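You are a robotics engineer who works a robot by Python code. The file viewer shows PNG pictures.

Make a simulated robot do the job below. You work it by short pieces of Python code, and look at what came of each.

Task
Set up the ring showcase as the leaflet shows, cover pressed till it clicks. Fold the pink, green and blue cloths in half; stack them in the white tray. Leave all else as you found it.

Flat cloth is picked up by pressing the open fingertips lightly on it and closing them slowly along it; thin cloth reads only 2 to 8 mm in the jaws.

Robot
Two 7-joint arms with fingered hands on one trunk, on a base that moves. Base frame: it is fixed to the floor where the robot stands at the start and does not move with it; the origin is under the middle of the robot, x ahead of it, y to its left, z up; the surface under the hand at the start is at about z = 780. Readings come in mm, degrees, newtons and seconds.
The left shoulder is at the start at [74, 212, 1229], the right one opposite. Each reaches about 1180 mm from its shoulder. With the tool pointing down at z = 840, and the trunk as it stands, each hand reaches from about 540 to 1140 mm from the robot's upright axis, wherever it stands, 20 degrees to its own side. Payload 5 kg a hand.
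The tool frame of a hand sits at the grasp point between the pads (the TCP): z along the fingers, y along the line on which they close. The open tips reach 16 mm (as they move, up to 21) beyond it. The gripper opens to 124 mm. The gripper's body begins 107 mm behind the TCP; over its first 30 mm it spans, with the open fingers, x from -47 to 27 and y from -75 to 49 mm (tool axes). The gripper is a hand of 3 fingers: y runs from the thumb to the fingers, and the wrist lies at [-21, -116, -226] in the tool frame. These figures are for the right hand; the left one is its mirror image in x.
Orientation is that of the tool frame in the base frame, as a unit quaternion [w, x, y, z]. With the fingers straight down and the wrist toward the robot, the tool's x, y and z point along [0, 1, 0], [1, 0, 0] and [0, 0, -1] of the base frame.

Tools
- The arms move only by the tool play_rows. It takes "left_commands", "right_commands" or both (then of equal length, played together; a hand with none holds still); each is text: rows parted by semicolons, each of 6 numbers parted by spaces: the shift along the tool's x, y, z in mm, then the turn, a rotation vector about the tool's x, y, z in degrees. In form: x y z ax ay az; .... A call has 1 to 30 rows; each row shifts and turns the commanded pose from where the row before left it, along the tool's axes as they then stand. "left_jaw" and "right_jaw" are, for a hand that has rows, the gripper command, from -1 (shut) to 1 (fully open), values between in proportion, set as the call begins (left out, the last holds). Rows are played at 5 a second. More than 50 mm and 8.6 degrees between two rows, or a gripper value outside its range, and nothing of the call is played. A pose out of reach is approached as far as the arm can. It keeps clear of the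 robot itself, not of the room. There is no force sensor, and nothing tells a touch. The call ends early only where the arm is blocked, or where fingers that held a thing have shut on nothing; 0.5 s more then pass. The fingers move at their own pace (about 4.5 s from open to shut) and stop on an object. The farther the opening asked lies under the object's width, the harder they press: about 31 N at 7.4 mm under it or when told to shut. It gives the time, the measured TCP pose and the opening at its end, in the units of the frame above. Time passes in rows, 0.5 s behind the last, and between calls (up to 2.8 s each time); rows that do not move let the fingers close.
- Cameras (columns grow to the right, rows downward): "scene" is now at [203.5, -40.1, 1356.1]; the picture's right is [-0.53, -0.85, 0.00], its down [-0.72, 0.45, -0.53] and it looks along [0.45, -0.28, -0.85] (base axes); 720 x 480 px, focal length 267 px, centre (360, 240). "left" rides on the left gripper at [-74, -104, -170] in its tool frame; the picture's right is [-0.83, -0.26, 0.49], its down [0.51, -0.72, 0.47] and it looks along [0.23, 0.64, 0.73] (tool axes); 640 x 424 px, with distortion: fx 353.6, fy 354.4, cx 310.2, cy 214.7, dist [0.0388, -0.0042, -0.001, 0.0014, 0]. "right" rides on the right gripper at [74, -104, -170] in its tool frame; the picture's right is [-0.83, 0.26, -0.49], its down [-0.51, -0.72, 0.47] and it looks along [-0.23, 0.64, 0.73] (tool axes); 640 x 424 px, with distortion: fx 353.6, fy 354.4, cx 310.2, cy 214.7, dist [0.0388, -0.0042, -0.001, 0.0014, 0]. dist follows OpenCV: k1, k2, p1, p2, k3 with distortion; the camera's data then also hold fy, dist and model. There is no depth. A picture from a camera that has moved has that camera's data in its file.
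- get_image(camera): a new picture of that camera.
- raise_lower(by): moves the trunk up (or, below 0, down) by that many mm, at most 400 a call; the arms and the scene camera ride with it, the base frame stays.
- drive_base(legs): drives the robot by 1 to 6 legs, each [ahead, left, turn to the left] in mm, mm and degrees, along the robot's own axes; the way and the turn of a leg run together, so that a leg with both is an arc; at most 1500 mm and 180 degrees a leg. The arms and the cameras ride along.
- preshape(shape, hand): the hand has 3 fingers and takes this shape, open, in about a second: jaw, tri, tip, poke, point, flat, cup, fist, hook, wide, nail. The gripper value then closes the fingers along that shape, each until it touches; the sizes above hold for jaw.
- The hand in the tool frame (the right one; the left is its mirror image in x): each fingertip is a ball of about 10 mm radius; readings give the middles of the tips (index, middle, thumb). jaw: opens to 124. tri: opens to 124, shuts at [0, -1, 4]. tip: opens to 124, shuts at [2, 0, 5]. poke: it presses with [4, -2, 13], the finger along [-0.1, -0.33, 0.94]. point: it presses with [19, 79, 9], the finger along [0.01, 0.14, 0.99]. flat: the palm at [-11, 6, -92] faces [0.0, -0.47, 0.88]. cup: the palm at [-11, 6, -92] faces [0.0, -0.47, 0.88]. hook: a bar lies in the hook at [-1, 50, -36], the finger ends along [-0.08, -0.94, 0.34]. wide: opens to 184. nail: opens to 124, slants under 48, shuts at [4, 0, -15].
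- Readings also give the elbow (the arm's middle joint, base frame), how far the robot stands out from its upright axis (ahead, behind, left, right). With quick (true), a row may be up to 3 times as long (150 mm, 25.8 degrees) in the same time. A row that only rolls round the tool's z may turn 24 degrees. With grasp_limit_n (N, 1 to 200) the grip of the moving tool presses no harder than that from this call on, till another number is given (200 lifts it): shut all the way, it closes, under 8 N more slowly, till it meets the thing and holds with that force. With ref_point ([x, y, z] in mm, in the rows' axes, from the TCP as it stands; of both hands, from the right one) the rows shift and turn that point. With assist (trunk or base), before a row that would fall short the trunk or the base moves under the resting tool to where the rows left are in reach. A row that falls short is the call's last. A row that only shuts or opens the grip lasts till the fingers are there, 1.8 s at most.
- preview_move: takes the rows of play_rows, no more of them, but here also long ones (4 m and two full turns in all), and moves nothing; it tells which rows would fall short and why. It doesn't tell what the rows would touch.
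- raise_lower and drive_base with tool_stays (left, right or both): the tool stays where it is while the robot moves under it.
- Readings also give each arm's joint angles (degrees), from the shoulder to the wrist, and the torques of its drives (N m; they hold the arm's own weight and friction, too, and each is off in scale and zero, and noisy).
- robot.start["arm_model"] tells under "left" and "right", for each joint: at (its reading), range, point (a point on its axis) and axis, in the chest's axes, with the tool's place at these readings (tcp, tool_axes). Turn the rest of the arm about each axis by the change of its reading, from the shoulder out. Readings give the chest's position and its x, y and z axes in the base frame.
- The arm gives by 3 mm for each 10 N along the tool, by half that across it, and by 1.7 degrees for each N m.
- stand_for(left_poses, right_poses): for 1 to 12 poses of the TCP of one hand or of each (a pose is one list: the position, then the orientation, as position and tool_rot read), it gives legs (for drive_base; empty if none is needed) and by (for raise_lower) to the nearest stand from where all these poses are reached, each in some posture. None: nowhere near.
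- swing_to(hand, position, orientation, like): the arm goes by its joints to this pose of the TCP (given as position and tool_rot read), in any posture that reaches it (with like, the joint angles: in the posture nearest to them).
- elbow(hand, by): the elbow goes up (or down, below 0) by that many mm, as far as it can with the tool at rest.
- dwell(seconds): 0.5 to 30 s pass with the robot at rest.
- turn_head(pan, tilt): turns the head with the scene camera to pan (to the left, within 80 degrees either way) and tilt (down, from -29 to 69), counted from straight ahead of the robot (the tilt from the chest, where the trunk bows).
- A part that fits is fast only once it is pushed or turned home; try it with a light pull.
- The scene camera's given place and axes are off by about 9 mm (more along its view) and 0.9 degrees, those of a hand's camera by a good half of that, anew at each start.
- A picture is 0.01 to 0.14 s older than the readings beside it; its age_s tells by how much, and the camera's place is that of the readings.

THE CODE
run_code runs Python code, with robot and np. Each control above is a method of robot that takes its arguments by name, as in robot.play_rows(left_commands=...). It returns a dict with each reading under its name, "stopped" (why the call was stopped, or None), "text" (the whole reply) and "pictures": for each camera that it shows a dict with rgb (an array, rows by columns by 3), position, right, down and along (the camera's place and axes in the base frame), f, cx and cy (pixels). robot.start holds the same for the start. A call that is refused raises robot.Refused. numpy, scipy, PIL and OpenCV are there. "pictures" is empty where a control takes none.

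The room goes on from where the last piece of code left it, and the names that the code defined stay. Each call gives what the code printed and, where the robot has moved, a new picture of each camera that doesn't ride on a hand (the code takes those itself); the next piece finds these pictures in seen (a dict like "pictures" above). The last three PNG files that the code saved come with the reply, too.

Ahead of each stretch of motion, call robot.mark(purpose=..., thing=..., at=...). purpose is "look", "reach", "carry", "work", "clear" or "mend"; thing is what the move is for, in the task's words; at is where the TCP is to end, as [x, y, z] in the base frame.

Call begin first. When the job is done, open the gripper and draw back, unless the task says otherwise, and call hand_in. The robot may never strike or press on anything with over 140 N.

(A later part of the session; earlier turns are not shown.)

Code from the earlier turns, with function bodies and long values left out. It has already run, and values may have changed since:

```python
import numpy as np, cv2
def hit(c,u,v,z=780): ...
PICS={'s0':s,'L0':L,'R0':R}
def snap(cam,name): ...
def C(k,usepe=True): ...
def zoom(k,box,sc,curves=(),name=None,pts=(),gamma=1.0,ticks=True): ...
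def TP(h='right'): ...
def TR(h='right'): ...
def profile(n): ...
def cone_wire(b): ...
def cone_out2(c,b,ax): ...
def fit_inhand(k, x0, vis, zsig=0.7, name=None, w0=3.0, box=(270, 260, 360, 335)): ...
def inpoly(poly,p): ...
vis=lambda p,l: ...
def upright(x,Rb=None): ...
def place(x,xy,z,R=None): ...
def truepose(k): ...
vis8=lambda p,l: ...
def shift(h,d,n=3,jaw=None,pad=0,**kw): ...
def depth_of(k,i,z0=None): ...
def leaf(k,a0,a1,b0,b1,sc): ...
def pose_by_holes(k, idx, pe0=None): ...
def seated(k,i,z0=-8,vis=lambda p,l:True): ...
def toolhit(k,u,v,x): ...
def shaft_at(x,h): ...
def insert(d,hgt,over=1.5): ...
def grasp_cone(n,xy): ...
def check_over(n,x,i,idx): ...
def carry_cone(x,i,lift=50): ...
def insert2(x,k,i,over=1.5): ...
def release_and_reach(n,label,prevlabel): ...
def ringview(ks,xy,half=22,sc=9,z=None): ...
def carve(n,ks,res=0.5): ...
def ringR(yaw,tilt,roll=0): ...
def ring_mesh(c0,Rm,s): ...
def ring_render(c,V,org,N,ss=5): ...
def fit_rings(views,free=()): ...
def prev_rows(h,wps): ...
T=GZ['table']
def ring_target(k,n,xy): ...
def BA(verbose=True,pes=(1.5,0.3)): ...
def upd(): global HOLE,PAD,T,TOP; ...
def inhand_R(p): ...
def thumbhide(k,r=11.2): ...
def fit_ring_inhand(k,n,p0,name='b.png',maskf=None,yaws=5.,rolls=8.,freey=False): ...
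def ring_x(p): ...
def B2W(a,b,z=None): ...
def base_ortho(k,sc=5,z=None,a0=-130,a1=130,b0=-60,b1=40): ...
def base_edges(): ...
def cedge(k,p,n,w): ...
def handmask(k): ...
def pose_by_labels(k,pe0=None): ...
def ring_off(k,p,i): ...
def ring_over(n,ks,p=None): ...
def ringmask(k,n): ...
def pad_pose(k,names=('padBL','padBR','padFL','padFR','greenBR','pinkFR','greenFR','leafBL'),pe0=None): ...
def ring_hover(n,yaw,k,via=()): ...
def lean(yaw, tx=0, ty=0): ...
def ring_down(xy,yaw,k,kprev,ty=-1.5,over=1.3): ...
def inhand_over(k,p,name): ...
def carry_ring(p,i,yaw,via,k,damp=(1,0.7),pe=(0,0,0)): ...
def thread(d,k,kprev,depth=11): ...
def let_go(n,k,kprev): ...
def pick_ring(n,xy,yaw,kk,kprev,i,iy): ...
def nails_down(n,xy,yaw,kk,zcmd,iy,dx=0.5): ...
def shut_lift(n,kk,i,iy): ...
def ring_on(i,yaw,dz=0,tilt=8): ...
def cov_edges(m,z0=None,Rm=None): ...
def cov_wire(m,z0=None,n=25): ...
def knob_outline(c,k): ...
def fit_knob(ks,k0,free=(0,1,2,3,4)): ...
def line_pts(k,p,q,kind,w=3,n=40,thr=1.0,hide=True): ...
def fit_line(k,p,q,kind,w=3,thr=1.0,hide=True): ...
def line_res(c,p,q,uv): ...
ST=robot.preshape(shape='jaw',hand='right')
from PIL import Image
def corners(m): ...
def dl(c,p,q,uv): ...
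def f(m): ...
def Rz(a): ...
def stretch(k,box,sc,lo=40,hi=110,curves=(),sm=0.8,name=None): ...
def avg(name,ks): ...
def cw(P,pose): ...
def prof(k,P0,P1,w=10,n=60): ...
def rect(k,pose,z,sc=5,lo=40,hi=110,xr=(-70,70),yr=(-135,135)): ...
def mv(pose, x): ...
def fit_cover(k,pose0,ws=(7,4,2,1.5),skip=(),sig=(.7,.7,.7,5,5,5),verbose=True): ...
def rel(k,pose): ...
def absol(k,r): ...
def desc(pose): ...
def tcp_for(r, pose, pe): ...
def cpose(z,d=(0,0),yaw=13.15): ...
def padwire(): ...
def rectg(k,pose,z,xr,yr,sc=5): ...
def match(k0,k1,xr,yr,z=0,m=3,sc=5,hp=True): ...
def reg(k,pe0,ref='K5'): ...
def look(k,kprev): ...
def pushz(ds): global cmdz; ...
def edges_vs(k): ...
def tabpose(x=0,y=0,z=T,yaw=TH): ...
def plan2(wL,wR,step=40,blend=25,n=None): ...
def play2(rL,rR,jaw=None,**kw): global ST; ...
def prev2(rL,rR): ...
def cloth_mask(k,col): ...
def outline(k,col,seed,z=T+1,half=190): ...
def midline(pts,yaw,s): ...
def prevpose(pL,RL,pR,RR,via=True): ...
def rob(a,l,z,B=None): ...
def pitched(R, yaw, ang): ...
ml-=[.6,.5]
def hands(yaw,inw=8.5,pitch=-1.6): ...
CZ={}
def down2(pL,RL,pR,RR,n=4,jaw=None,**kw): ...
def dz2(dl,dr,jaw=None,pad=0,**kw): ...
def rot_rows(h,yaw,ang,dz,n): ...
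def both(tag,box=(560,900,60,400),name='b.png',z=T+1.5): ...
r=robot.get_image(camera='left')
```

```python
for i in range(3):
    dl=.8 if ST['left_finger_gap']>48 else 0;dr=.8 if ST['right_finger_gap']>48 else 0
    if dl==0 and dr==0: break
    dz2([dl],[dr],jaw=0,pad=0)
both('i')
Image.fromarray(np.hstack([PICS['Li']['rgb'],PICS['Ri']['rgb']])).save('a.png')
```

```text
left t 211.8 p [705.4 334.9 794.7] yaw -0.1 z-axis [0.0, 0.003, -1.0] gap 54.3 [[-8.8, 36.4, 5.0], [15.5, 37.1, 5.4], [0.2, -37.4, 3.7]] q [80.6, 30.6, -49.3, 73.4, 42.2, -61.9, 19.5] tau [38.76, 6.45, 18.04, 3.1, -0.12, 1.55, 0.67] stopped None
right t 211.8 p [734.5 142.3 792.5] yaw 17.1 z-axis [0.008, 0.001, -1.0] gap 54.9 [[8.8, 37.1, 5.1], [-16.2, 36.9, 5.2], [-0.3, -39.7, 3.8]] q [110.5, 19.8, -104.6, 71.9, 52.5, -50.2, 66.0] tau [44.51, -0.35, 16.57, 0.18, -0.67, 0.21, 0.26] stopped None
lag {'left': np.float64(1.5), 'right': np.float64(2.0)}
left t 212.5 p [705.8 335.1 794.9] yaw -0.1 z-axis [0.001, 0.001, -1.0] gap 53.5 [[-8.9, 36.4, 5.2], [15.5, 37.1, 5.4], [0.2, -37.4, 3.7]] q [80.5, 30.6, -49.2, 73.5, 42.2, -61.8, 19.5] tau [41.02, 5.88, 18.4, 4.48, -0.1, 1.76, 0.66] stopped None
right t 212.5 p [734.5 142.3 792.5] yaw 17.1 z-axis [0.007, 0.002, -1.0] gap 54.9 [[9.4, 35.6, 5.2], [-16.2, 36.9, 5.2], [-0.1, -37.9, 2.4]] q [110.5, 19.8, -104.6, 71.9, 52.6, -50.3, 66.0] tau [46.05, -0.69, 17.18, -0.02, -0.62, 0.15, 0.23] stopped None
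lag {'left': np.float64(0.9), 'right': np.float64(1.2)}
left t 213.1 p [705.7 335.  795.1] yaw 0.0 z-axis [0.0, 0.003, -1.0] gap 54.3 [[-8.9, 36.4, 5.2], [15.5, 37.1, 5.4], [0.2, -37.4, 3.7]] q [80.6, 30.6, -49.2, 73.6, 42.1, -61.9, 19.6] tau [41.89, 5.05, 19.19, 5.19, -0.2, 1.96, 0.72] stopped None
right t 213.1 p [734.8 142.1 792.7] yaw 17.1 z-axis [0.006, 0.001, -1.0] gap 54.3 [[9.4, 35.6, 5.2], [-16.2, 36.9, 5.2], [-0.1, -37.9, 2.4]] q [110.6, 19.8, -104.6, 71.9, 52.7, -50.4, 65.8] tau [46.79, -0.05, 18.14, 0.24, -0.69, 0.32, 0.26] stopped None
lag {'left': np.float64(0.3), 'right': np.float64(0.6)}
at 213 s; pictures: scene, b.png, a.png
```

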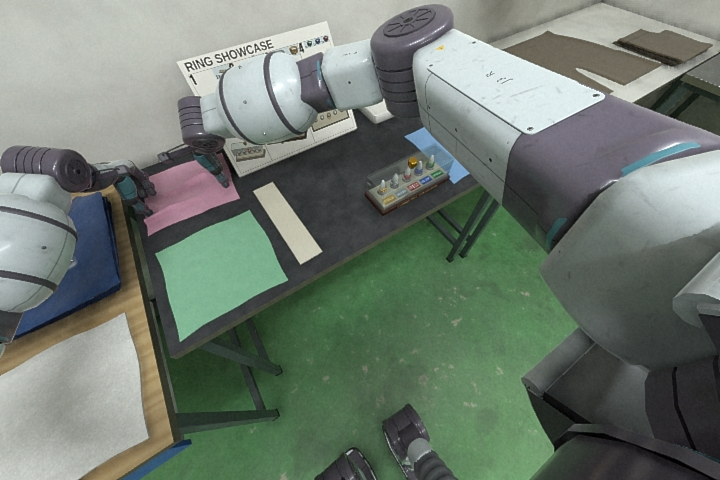

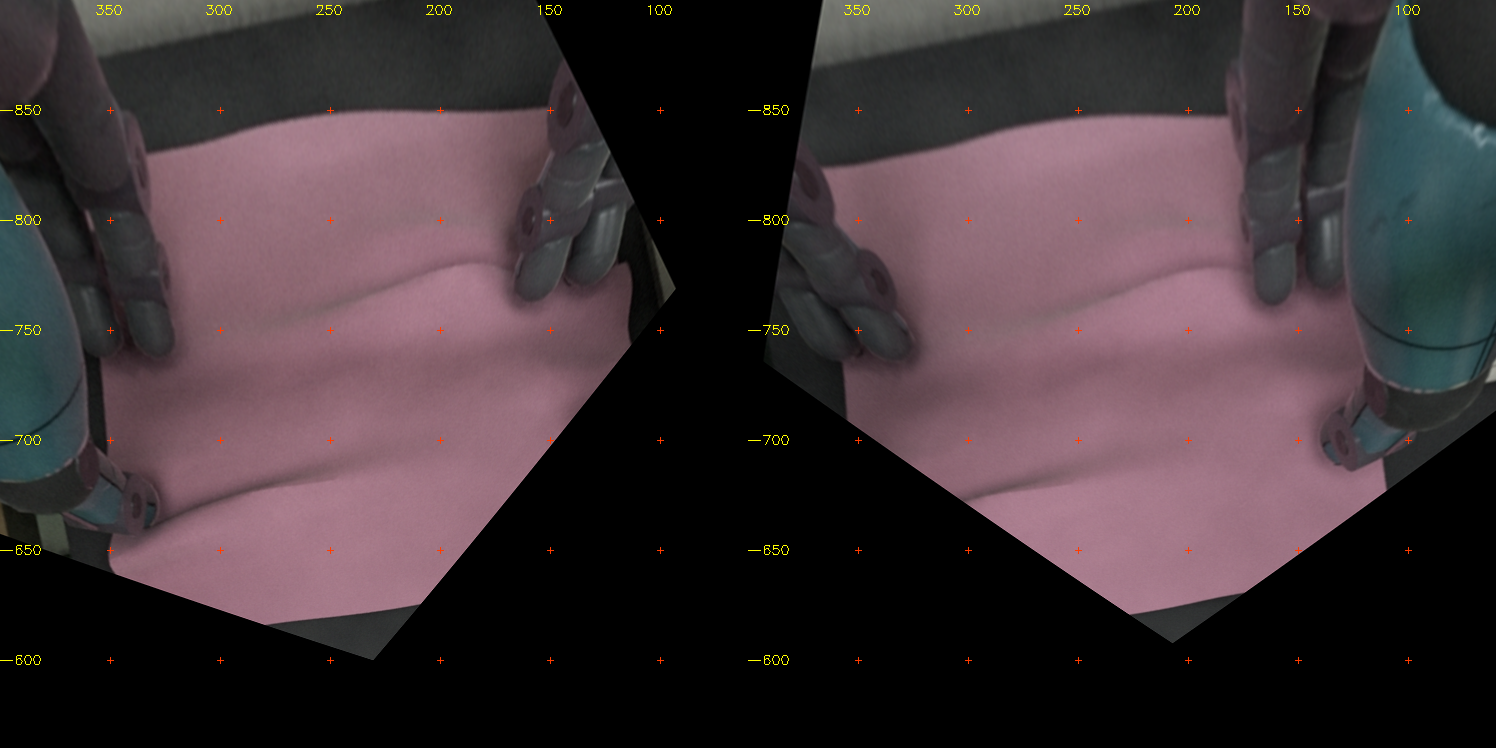

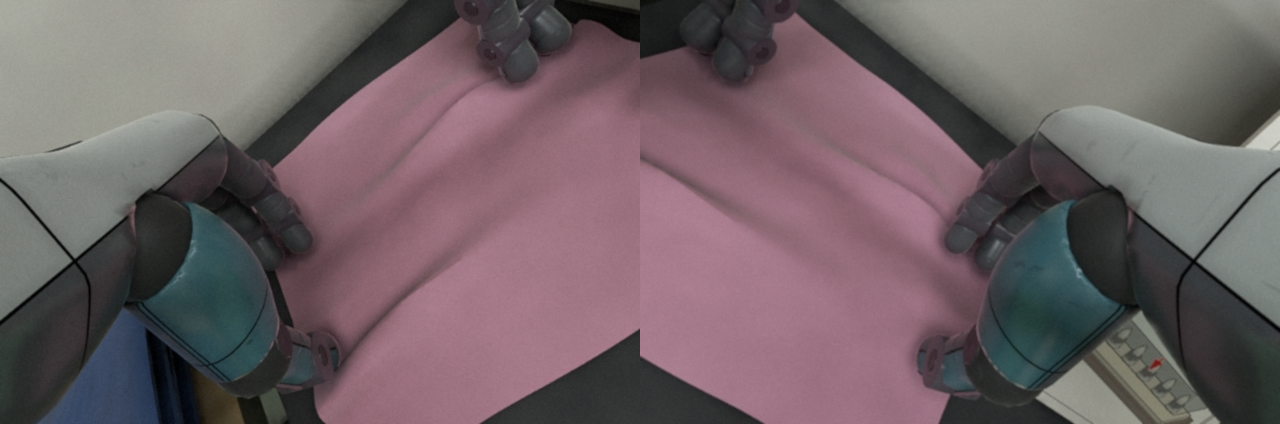

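```python
robot.mark(purpose='mend',thing='pink cloth: free the stalled fingers and pinch again',at=np.r_[ml[1],793].tolist())
dz2([-.4],[-.5],jaw=58,pad=0)
dz2([],[],jaw=0,pad=1,grasp_limit_n=7)
both('j')
Image.fromarray(np.hstack([PICS['Lj']['rgb'],PICS['Rj']['rgb']])).save('a.png')
```

```text
left t 213.7 p [705.6 334.9 795.4] yaw -0.0 z-axis [0.001, 0.004, -1.0] gap 57.4 [[-8.7, 38.2, 5.5], [15.4, 37.9, 5.1], [-0.2, -39.7, 4.1]] q [80.6, 30.6, -49.2, 73.6, 42.1, -61.9, 19.6] tau [42.17, 6.13, 20.05, 5.64, -0.08, 1.75, 0.65] stopped None
right t 213.7 p [734.4 142.  792.6] yaw 17.1 z-axis [0.006, 0.001, -1.0] gap 57.4 [[9.3, 38.4, 5.4], [-14.5, 37.3, 4.7], [1.0, -40.0, 4.7]] q [110.5, 19.8, -104.6, 71.9, 52.7, -50.4, 65.9] tau [45.61, -0.17, 17.7, 0.0, -0.95, 0.55, 0.34] stopped None
lag {'left': np.float64(1.0), 'right': np.float64(1.0)}
left t 217.6 p [705.5 335.1 795.5] yaw 0.0 z-axis [0.0, 0.003, -1.0] gap 0.0 [[-9.1, 7.7, 4.7], [16.8, 1.6, 5.6], [0.3, -6.3, 3.6]] q [80.6, 30.6, -49.2, 73.6, 42.2, -61.9, 19.6] tau [41.5, 6.42, 19.76, 4.99, -0.06, 1.62, 0.56] stopped None
right t 217.6 p [734.3 142.7 792.9] yaw 17.1 z-axis [0.003, 0.0, -1.0] gap 0.0 [[9.1, 20.9, 4.1], [-15.6, 2.3, 5.0], [1.9, -5.5, 2.9]] q [110.6, 19.7, -104.5, 71.7, 53.0, -50.5, 65.6] tau [45.55, -0.02, 16.29, -0.04, -0.99, 0.18, 0.31] stopped None
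lag {'left': np.float64(1.1), 'right': np.float64(1.3)}
at 218 s; pictures: scene, b.png, a.png
```

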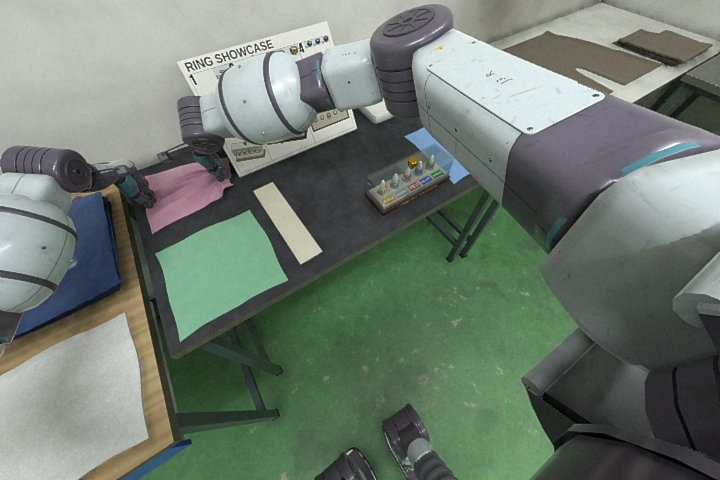

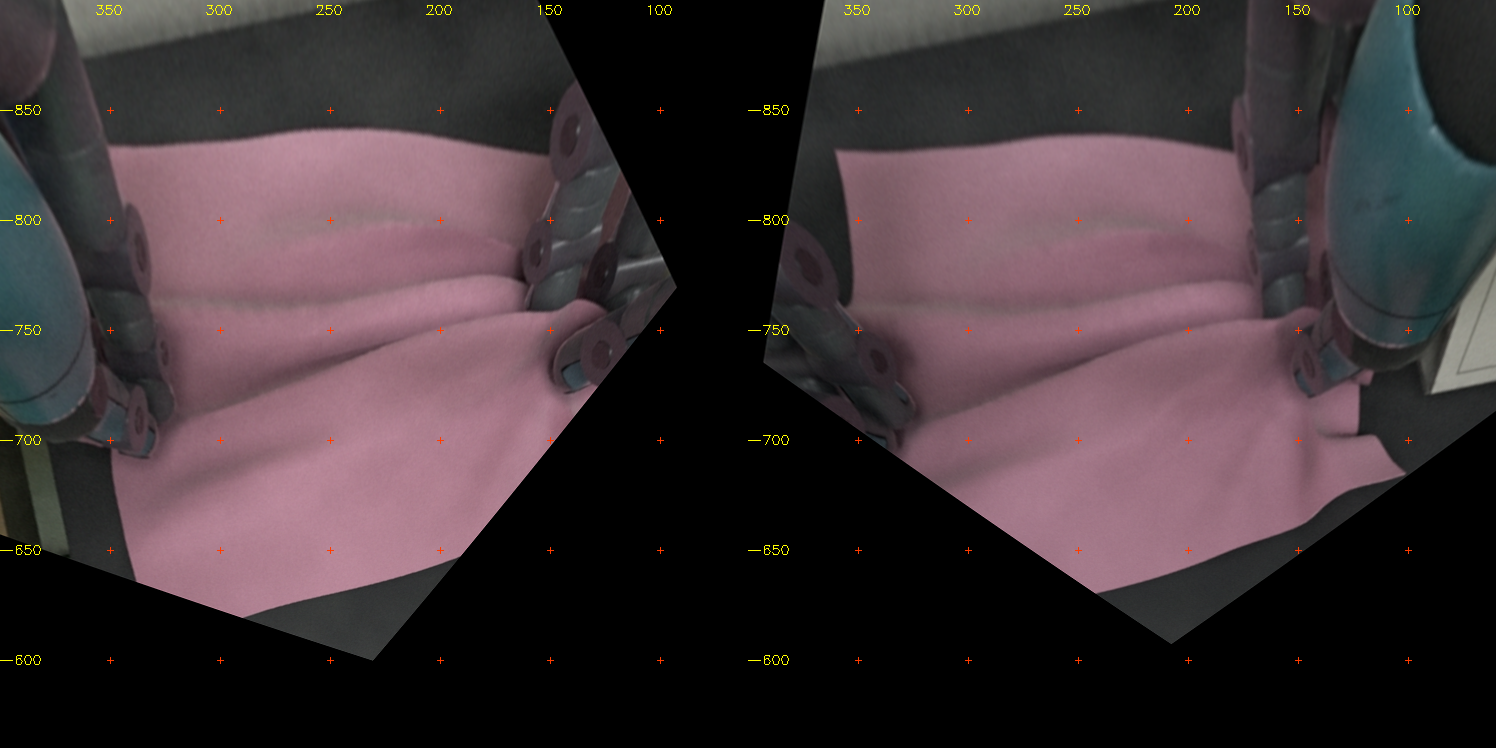

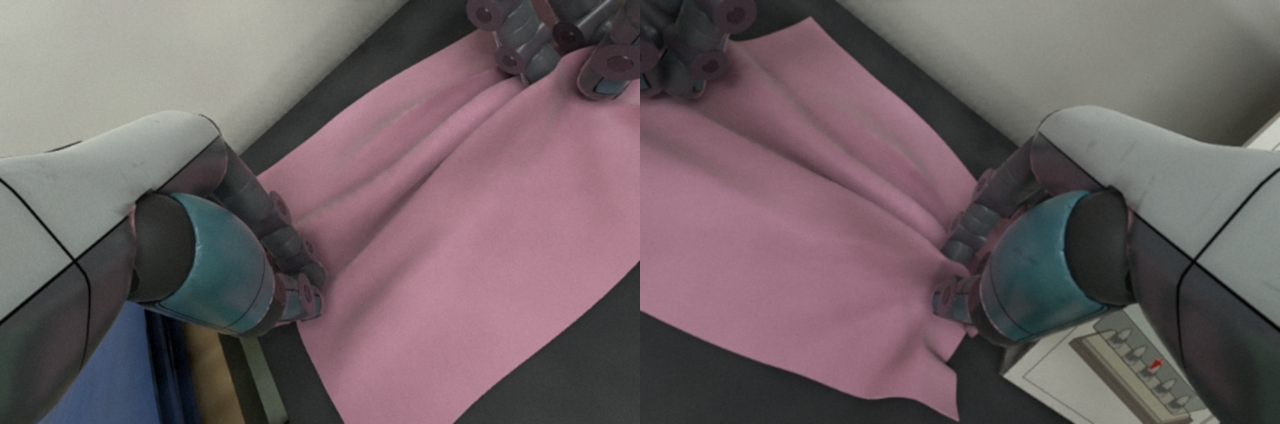

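```python
for j in range(2): snap('left','Lj%d'%j);snap('right','Rj%d'%j)
avg('Lj',['Lj','Lj0','Lj1']);avg('Rj',['Rj','Rj0','Rj1'])
Image.fromarray(np.hstack([zoom('Lj',(480,0,640,150),5,gamma=.7),zoom('Rj',(0,0,160,150),5,gamma=.7)])).save('a.png')
Image.fromarray(np.hstack([zoom('Lj',(240,200,380,360),5,gamma=.7),zoom('Rj',(250,200,390,360),5,gamma=.7)])).save('b.png')
snap('scene','s11');zoom('s11',(110,130,270,250),8,name='c.png')
```

```text
at 218 s; pictures: a.png, b.png, c.png
```

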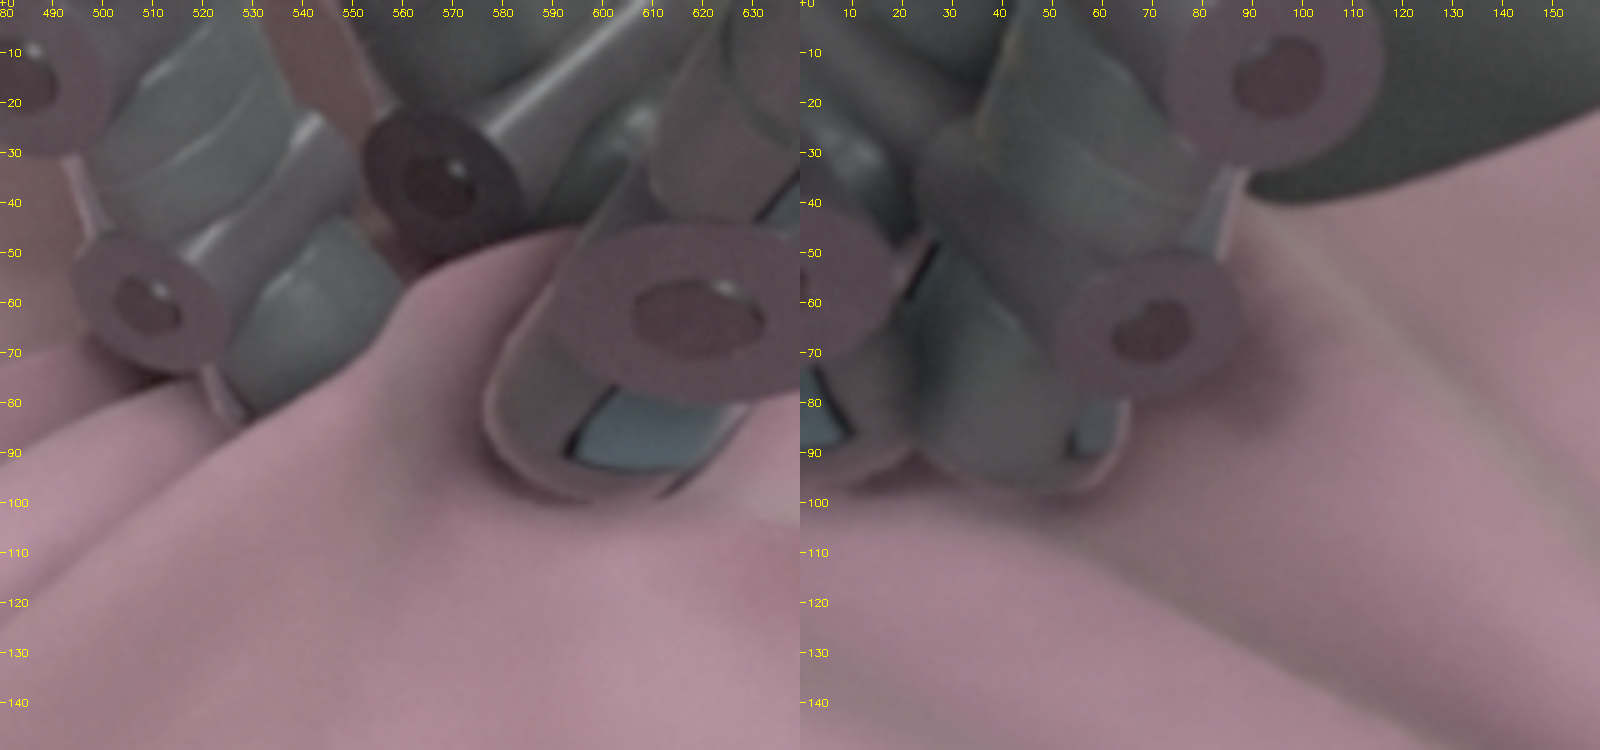

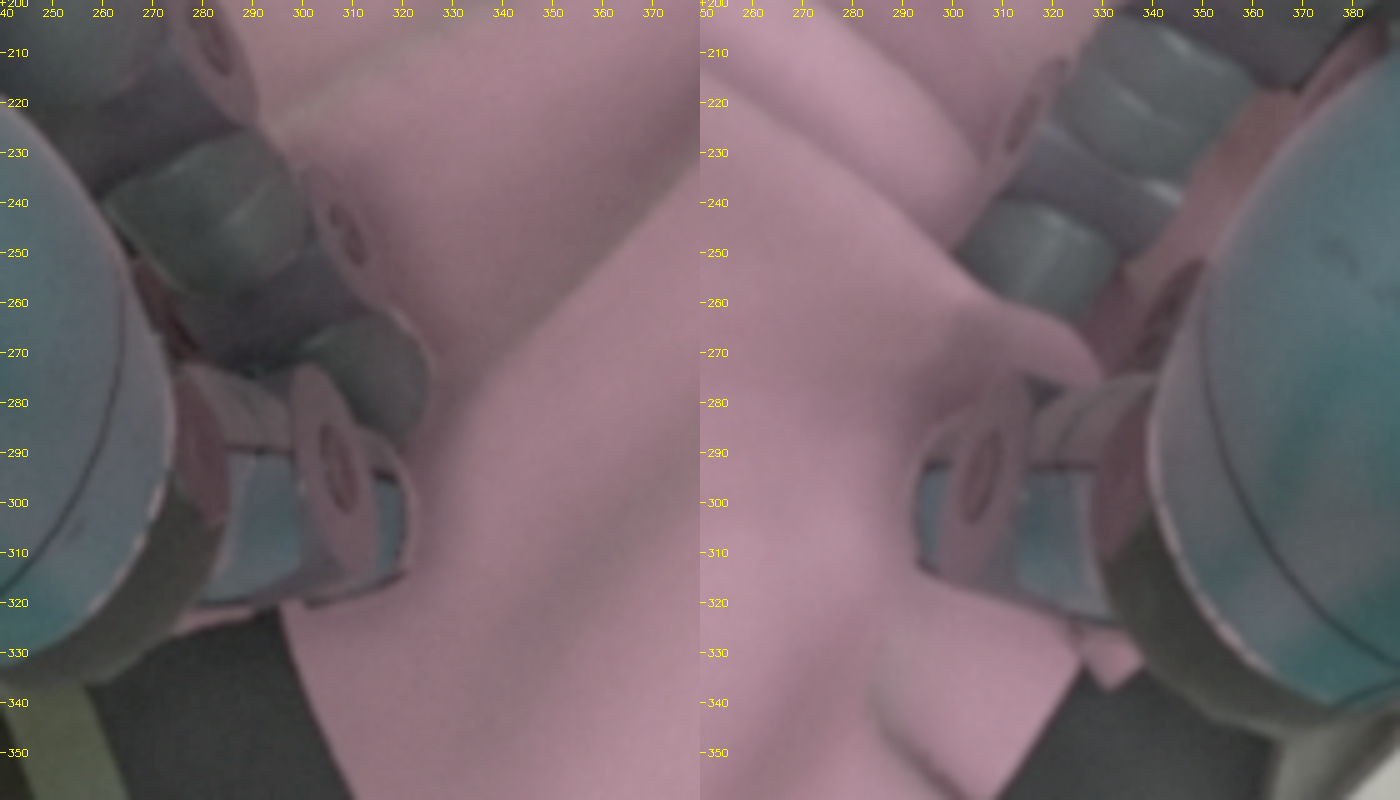

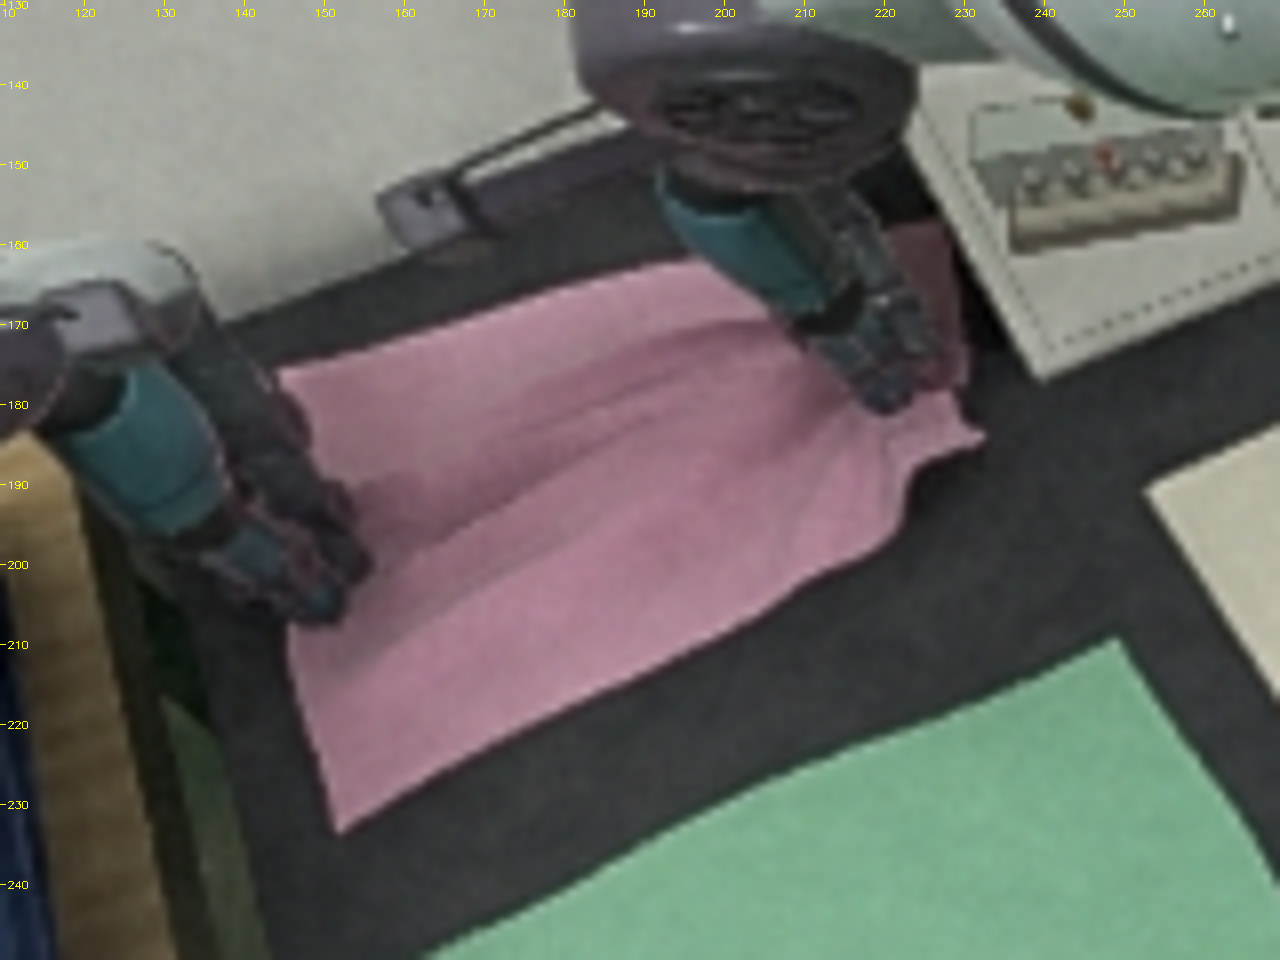

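```python
robot.mark(purpose='mend',thing='pink cloth: lift off to smooth it flat again',at=(TP('right')+[0,0,28]).tolist())
dz2([5,9,9,5],[5,9,9,5])
both('k')
Image.fromarray(np.hstack([PICS['Lk']['rgb'],PICS['Rk']['rgb']])).save('a.png')
snap('scene','s12');zoom('s12',(110,130,270,250),8,name='c.png')
```

```text
left t 218.9 p [706.  335.3 822.7] yaw 0.0 z-axis [0.0, 0.003, -1.0] gap 0.0 [[-9.1, 7.7, 4.7], [15.5, 6.8, 4.7], [0.8, -8.1, 3.9]] q [81.8, 31.1, -48.5, 75.2, 42.7, -64.4, 19.7] tau [43.39, 5.76, 19.5, 6.41, -0.02, 1.66, 0.71] stopped None
right t 218.9 p [734.3 142.1 819.1] yaw 17.0 z-axis [0.003, 0.0, -1.0] gap 0.0 [[9.1, 20.9, 4.1], [-16.6, 2.6, 5.7], [1.9, -5.5, 2.9]] q [112.0, 20.5, -103.3, 73.5, 54.0, -52.4, 64.8] tau [48.61, -0.55, 20.34, 0.1, -0.95, 0.72, 0.26] stopped None
lag {'left': np.float64(0.3), 'right': np.float64(-0.5)}
at 221 s; pictures: scene, b.png, a.png, c.png
```

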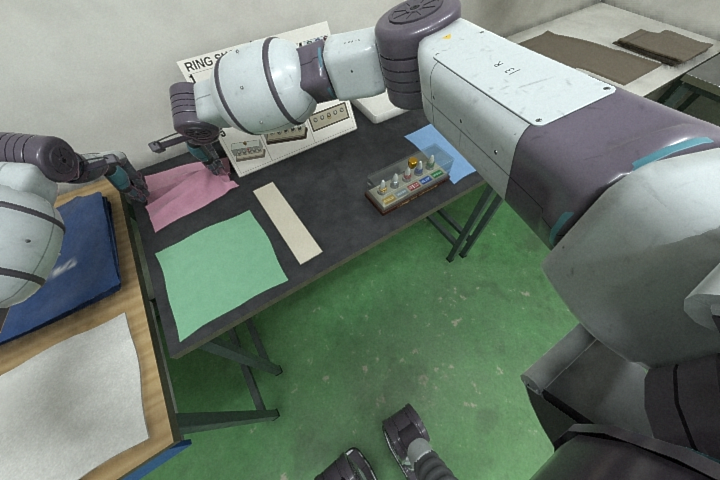

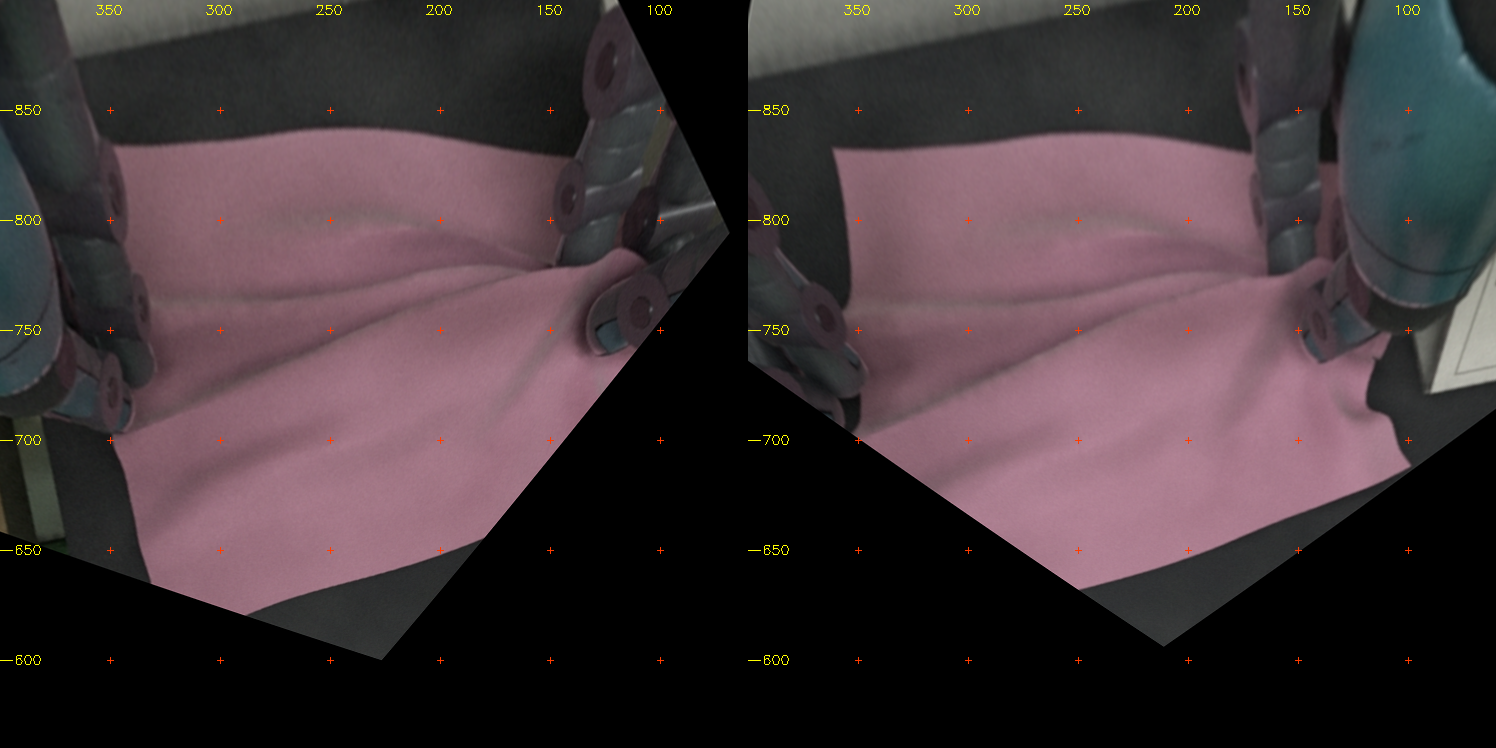

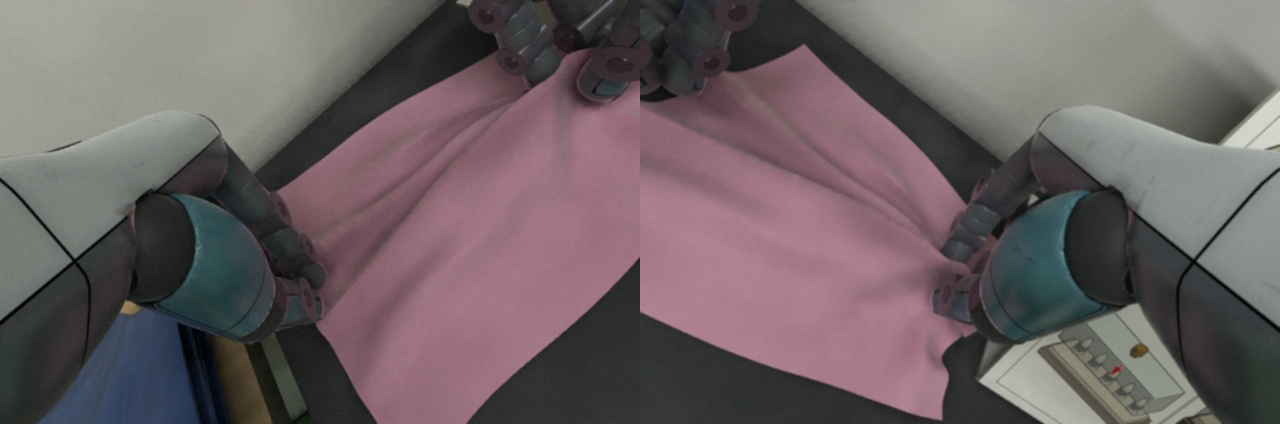

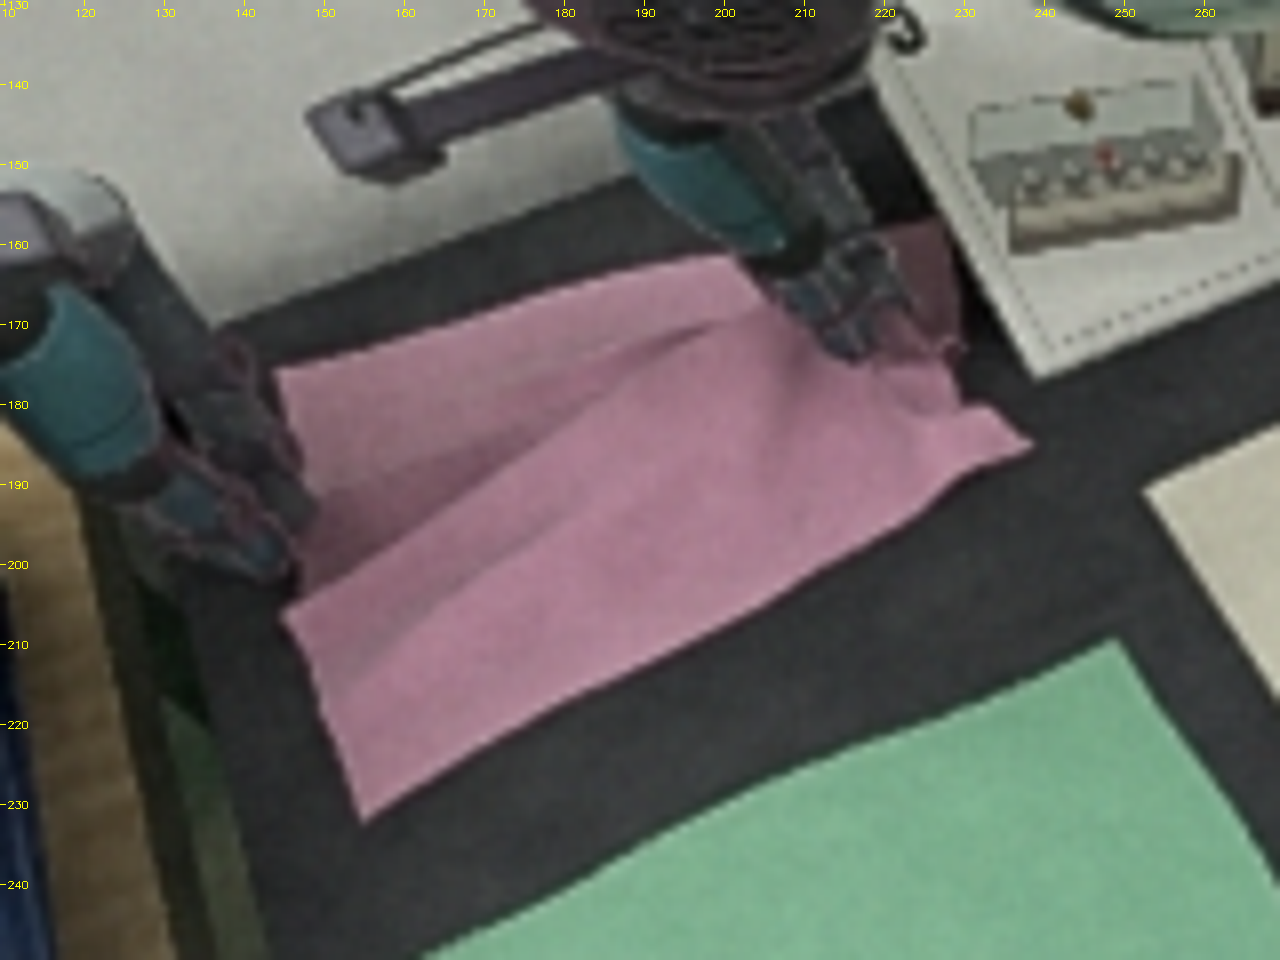

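```python
print('near-left corner',hit(C('s12'),154.5,232.7,T+1),'near-right',hit(C('s12'),238.5,185,T+1),'(scene reads about 1.6 low in x and y)')
TB=np.array([0,-26,3.7]);BZ={'left':791.4,'right':788.9}
RLd,RRd=lean(8.3-20,0,-10),lean(8.3+20,0,-10)
def thumb_at(h,xy,dz,R): return np.r_[xy,BZ[h]+dz]-R@TB
tL,tR_=np.array([625,309.]),np.array([690,140.])
dz2([],[],jaw=30,pad=1,grasp_limit_n=200)
robot.mark(purpose='mend',thing='pink cloth: draw it flat by its near edge',at=thumb_at('right',tR_,0,RRd).tolist())
rL,rR=plan2([(thumb_at('left',tL+[6,0],26,RLd),RLd),(thumb_at('left',tL,12,RLd),RLd)],[(thumb_at('right',tR_+[3,0],30,RRd),RRd),(thumb_at('right',tR_,12,RRd),RRd)],step=25,blend=12)
play2(rL,rR)
both('l',box=(540,880,60,400))
Image.fromarray(np.hstack([PICS['Ll']['rgb'],PICS['Rl']['rgb']])).save('a.png')
```

```text
near-left corner [599.1 323.7 779.9] near-right [688.9  94.1 779.9] (scene reads about 1.6 low in x and y)
left t 224.1 p [706.1 335.4 822.6] yaw 0.0 z-axis [0.0, 0.003, -1.0] gap 30.8 [[-8.9, 24.0, 4.8], [16.4, 24.0, 3.8], [-0.3, -26.1, 2.5]] q [81.8, 31.1, -48.5, 75.1, 42.8, -64.4, 19.7] tau [41.64, 5.92, 19.05, 4.72, -0.04, 1.57, 0.66] stopped None
right t 224.1 p [734.4 142.1 819. ] yaw 17.0 z-axis [0.003, 0.0, -1.0] gap 29.1 [[9.1, 22.8, 5.5], [-16.2, 25.1, 4.6], [-0.4, -25.5, 3.2]] q [112.0, 20.5, -103.3, 73.5, 54.0, -52.4, 64.8] tau [48.5, -0.71, 19.96, 0.21, -0.95, 0.66, 0.31] stopped None
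lag {'left': np.float64(0.2), 'right': np.float64(-0.6)}
left t 226.0 p [649.5 303.9 811.5] yaw -12.0 z-axis [0.169, -0.04, -0.985] gap 30.8 [[-8.9, 24.0, 4.8], [16.4, 24.0, 3.8], [-0.3, -26.1, 2.5]] q [72.8, 38.9, -47.6, 89.6, 45.5, -52.2, 14.7] tau [36.5, 9.35, 20.06, 4.22, 0.0, 1.77, 0.73] stopped None
right t 226.0 p [711.9 152.4 808.8] yaw 28.4 z-axis [0.152, 0.081, -0.985] gap 29.4 [[9.1, 22.8, 5.5], [-16.2, 25.1, 4.6], [-0.4, -25.5, 3.2]] q [109.5, 25.1, -104.0, 81.9, 38.6, -43.0, 68.4] tau [46.23, -0.03, 21.28, 1.21, -1.12, 0.56, 0.39] stopped None
at 226 s; pictures: scene, b.png, a.png
```

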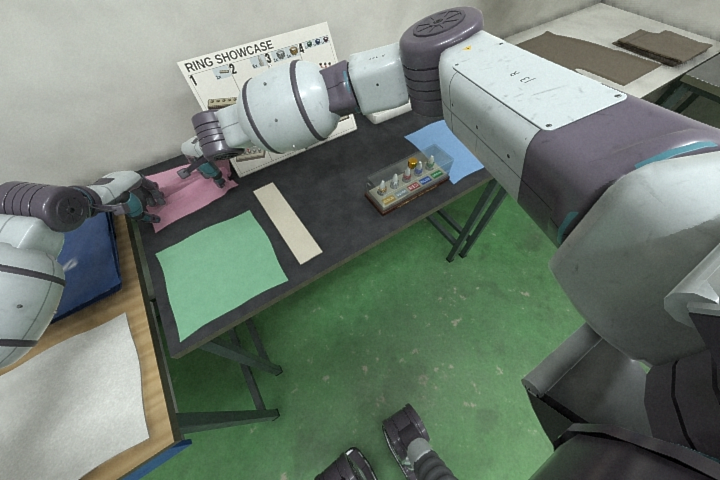

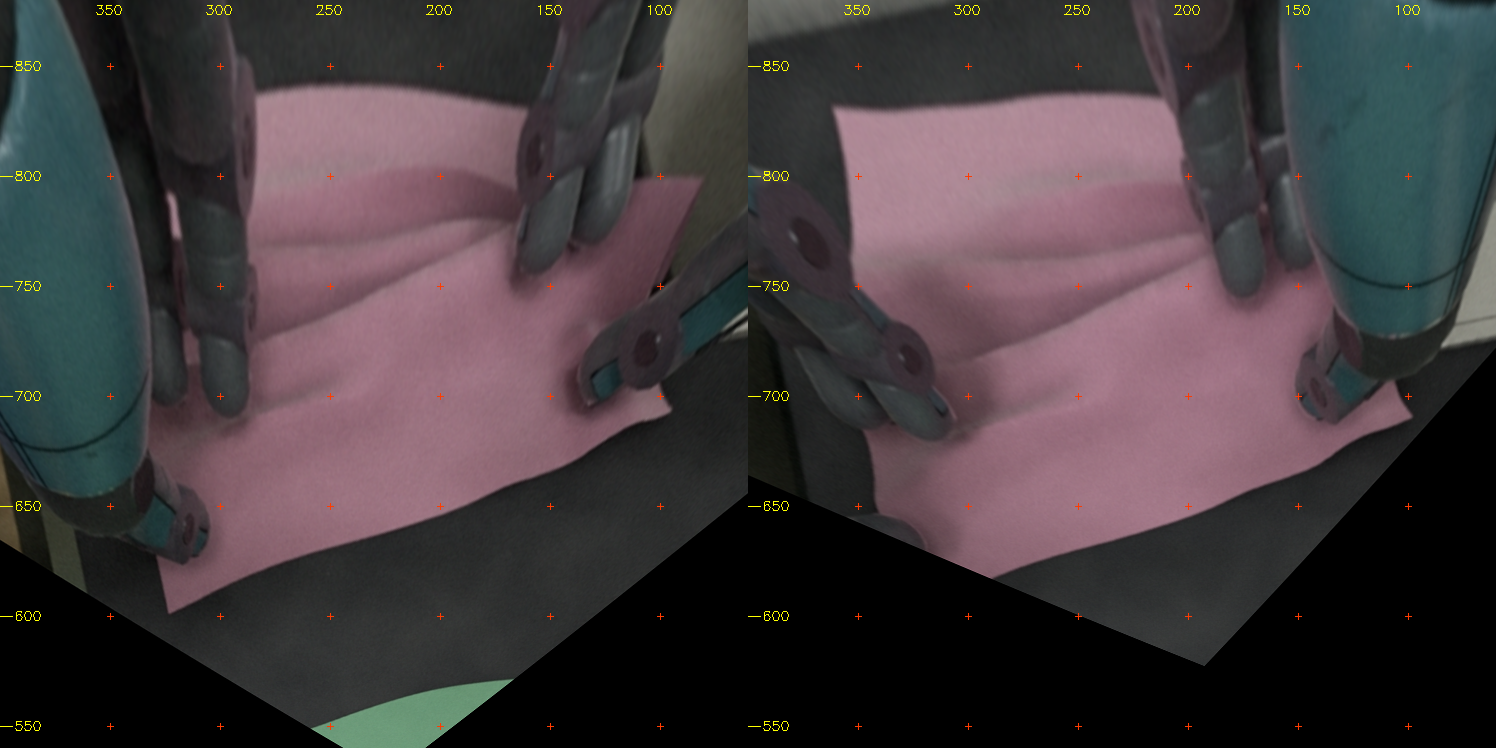

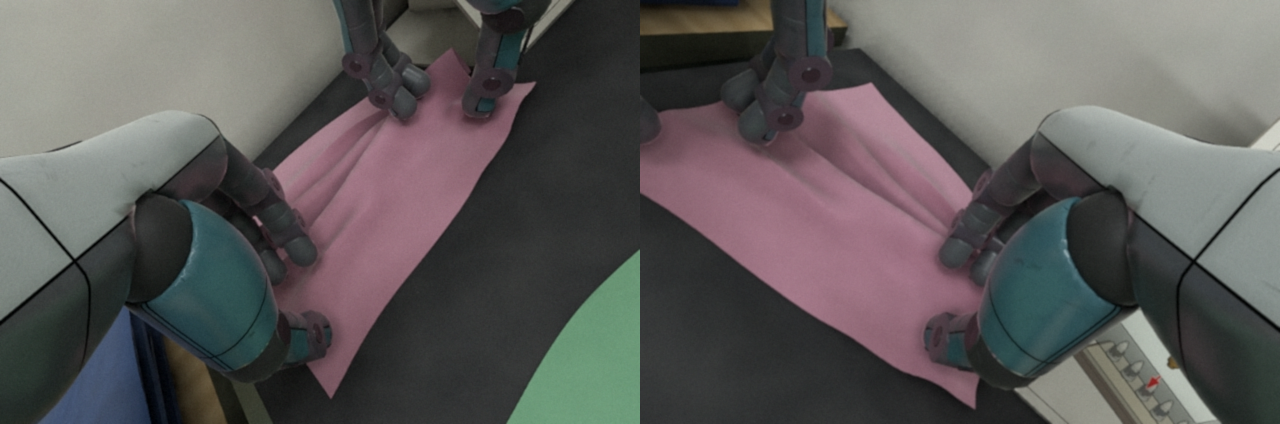

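```python
pL,pR=thumb_at('left',tL,-2.5,RLd),thumb_at('right',tR_,-2.5,RRd)
down2(pL,RLd,pR,RRd,n=3)
def move2(dL,dR,n,jaw=None,**kw):
    pr=np.diff(np.r_[0,profile(n)])
    play2([np.r_[TR('left').T@np.array(dL,float)*s,0,0,0] for s in pr],[np.r_[TR('right').T@np.array(dR,float)*s,0,0,0] for s in pr],jaw,**kw)
    CZ['left']+=dL[2];CZ['right']+=dR[2];print('lag',{h:round(TP(h)[2]-CZ[h],1) for h in CZ})
eL=float(np.clip((TP('left')[2]-CZ['left'])-2.2,-2,2));eR=float(np.clip((TP('right')[2]-CZ['right'])-2.2,-2,2));print(eL,eR)
if min(eL,eR)>-1.2:
    move2([-26,11,eL],[-90,-1,eR],10)
both('m',box=(540,880,60,400))
Image.fromarray(np.hstack([PICS['Lm']['rgb'],PICS['Rm']['rgb']])).save('a.png')
```

```text
left t 227.0 p [649.3 304.  799.7] yaw -11.5 z-axis [0.172, -0.032, -0.985] gap 31.1 [[-8.9, 24.0, 4.8], [16.4, 24.0, 3.8], [-0.7, -25.7, 3.0]] q [72.0, 38.5, -47.8, 89.1, 43.9, -51.4, 15.2] tau [33.63, 9.29, 18.58, 3.65, 0.1, 1.47, 0.67] stopped None
right t 227.0 p [711.1 151.1 797.2] yaw 28.4 z-axis [0.152, 0.081, -0.985] gap 29.7 [[9.1, 22.8, 5.5], [-16.2, 25.1, 4.6], [0.2, -25.5, 3.1]] q [108.7, 24.8, -104.4, 81.1, 37.8, -42.3, 69.0] tau [42.4, -0.96, 17.72, 0.85, -0.67, 0.3, 0.22] stopped None
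lag {'left': np.float64(2.6), 'right': np.float64(2.6)}
0.4413586945146788 0.4413586945146788
left t 229.5 p [623.9 314.7 800.3] yaw -11.5 z-axis [0.175, -0.032, -0.984] gap 31.9 [[-8.9, 24.0, 4.8], [16.4, 24.0, 3.8], [-0.3, -26.1, 3.0]] q [70.1, 41.7, -46.8, 93.3, 44.2, -51.6, 16.4] tau [30.82, 12.36, 18.07, 2.75, -0.14, 1.04, 0.44] stopped None
right t 229.5 p [623.5 150.4 798.5] yaw 28.4 z-axis [0.156, 0.083, -0.984] gap 29.1 [[9.1, 22.8, 5.5], [-16.2, 25.1, 4.6], [0.7, -25.0, 3.5]] q [107.8, 28.7, -103.9, 96.1, 29.7, -51.7, 77.8] tau [37.64, -1.74, 15.78, 2.99, 0.01, 0.66, 0.3] stopped None
lag {'left': np.float64(2.8), 'right': np.float64(3.5)}
at 229 s; pictures: scene, b.png, a.png
```

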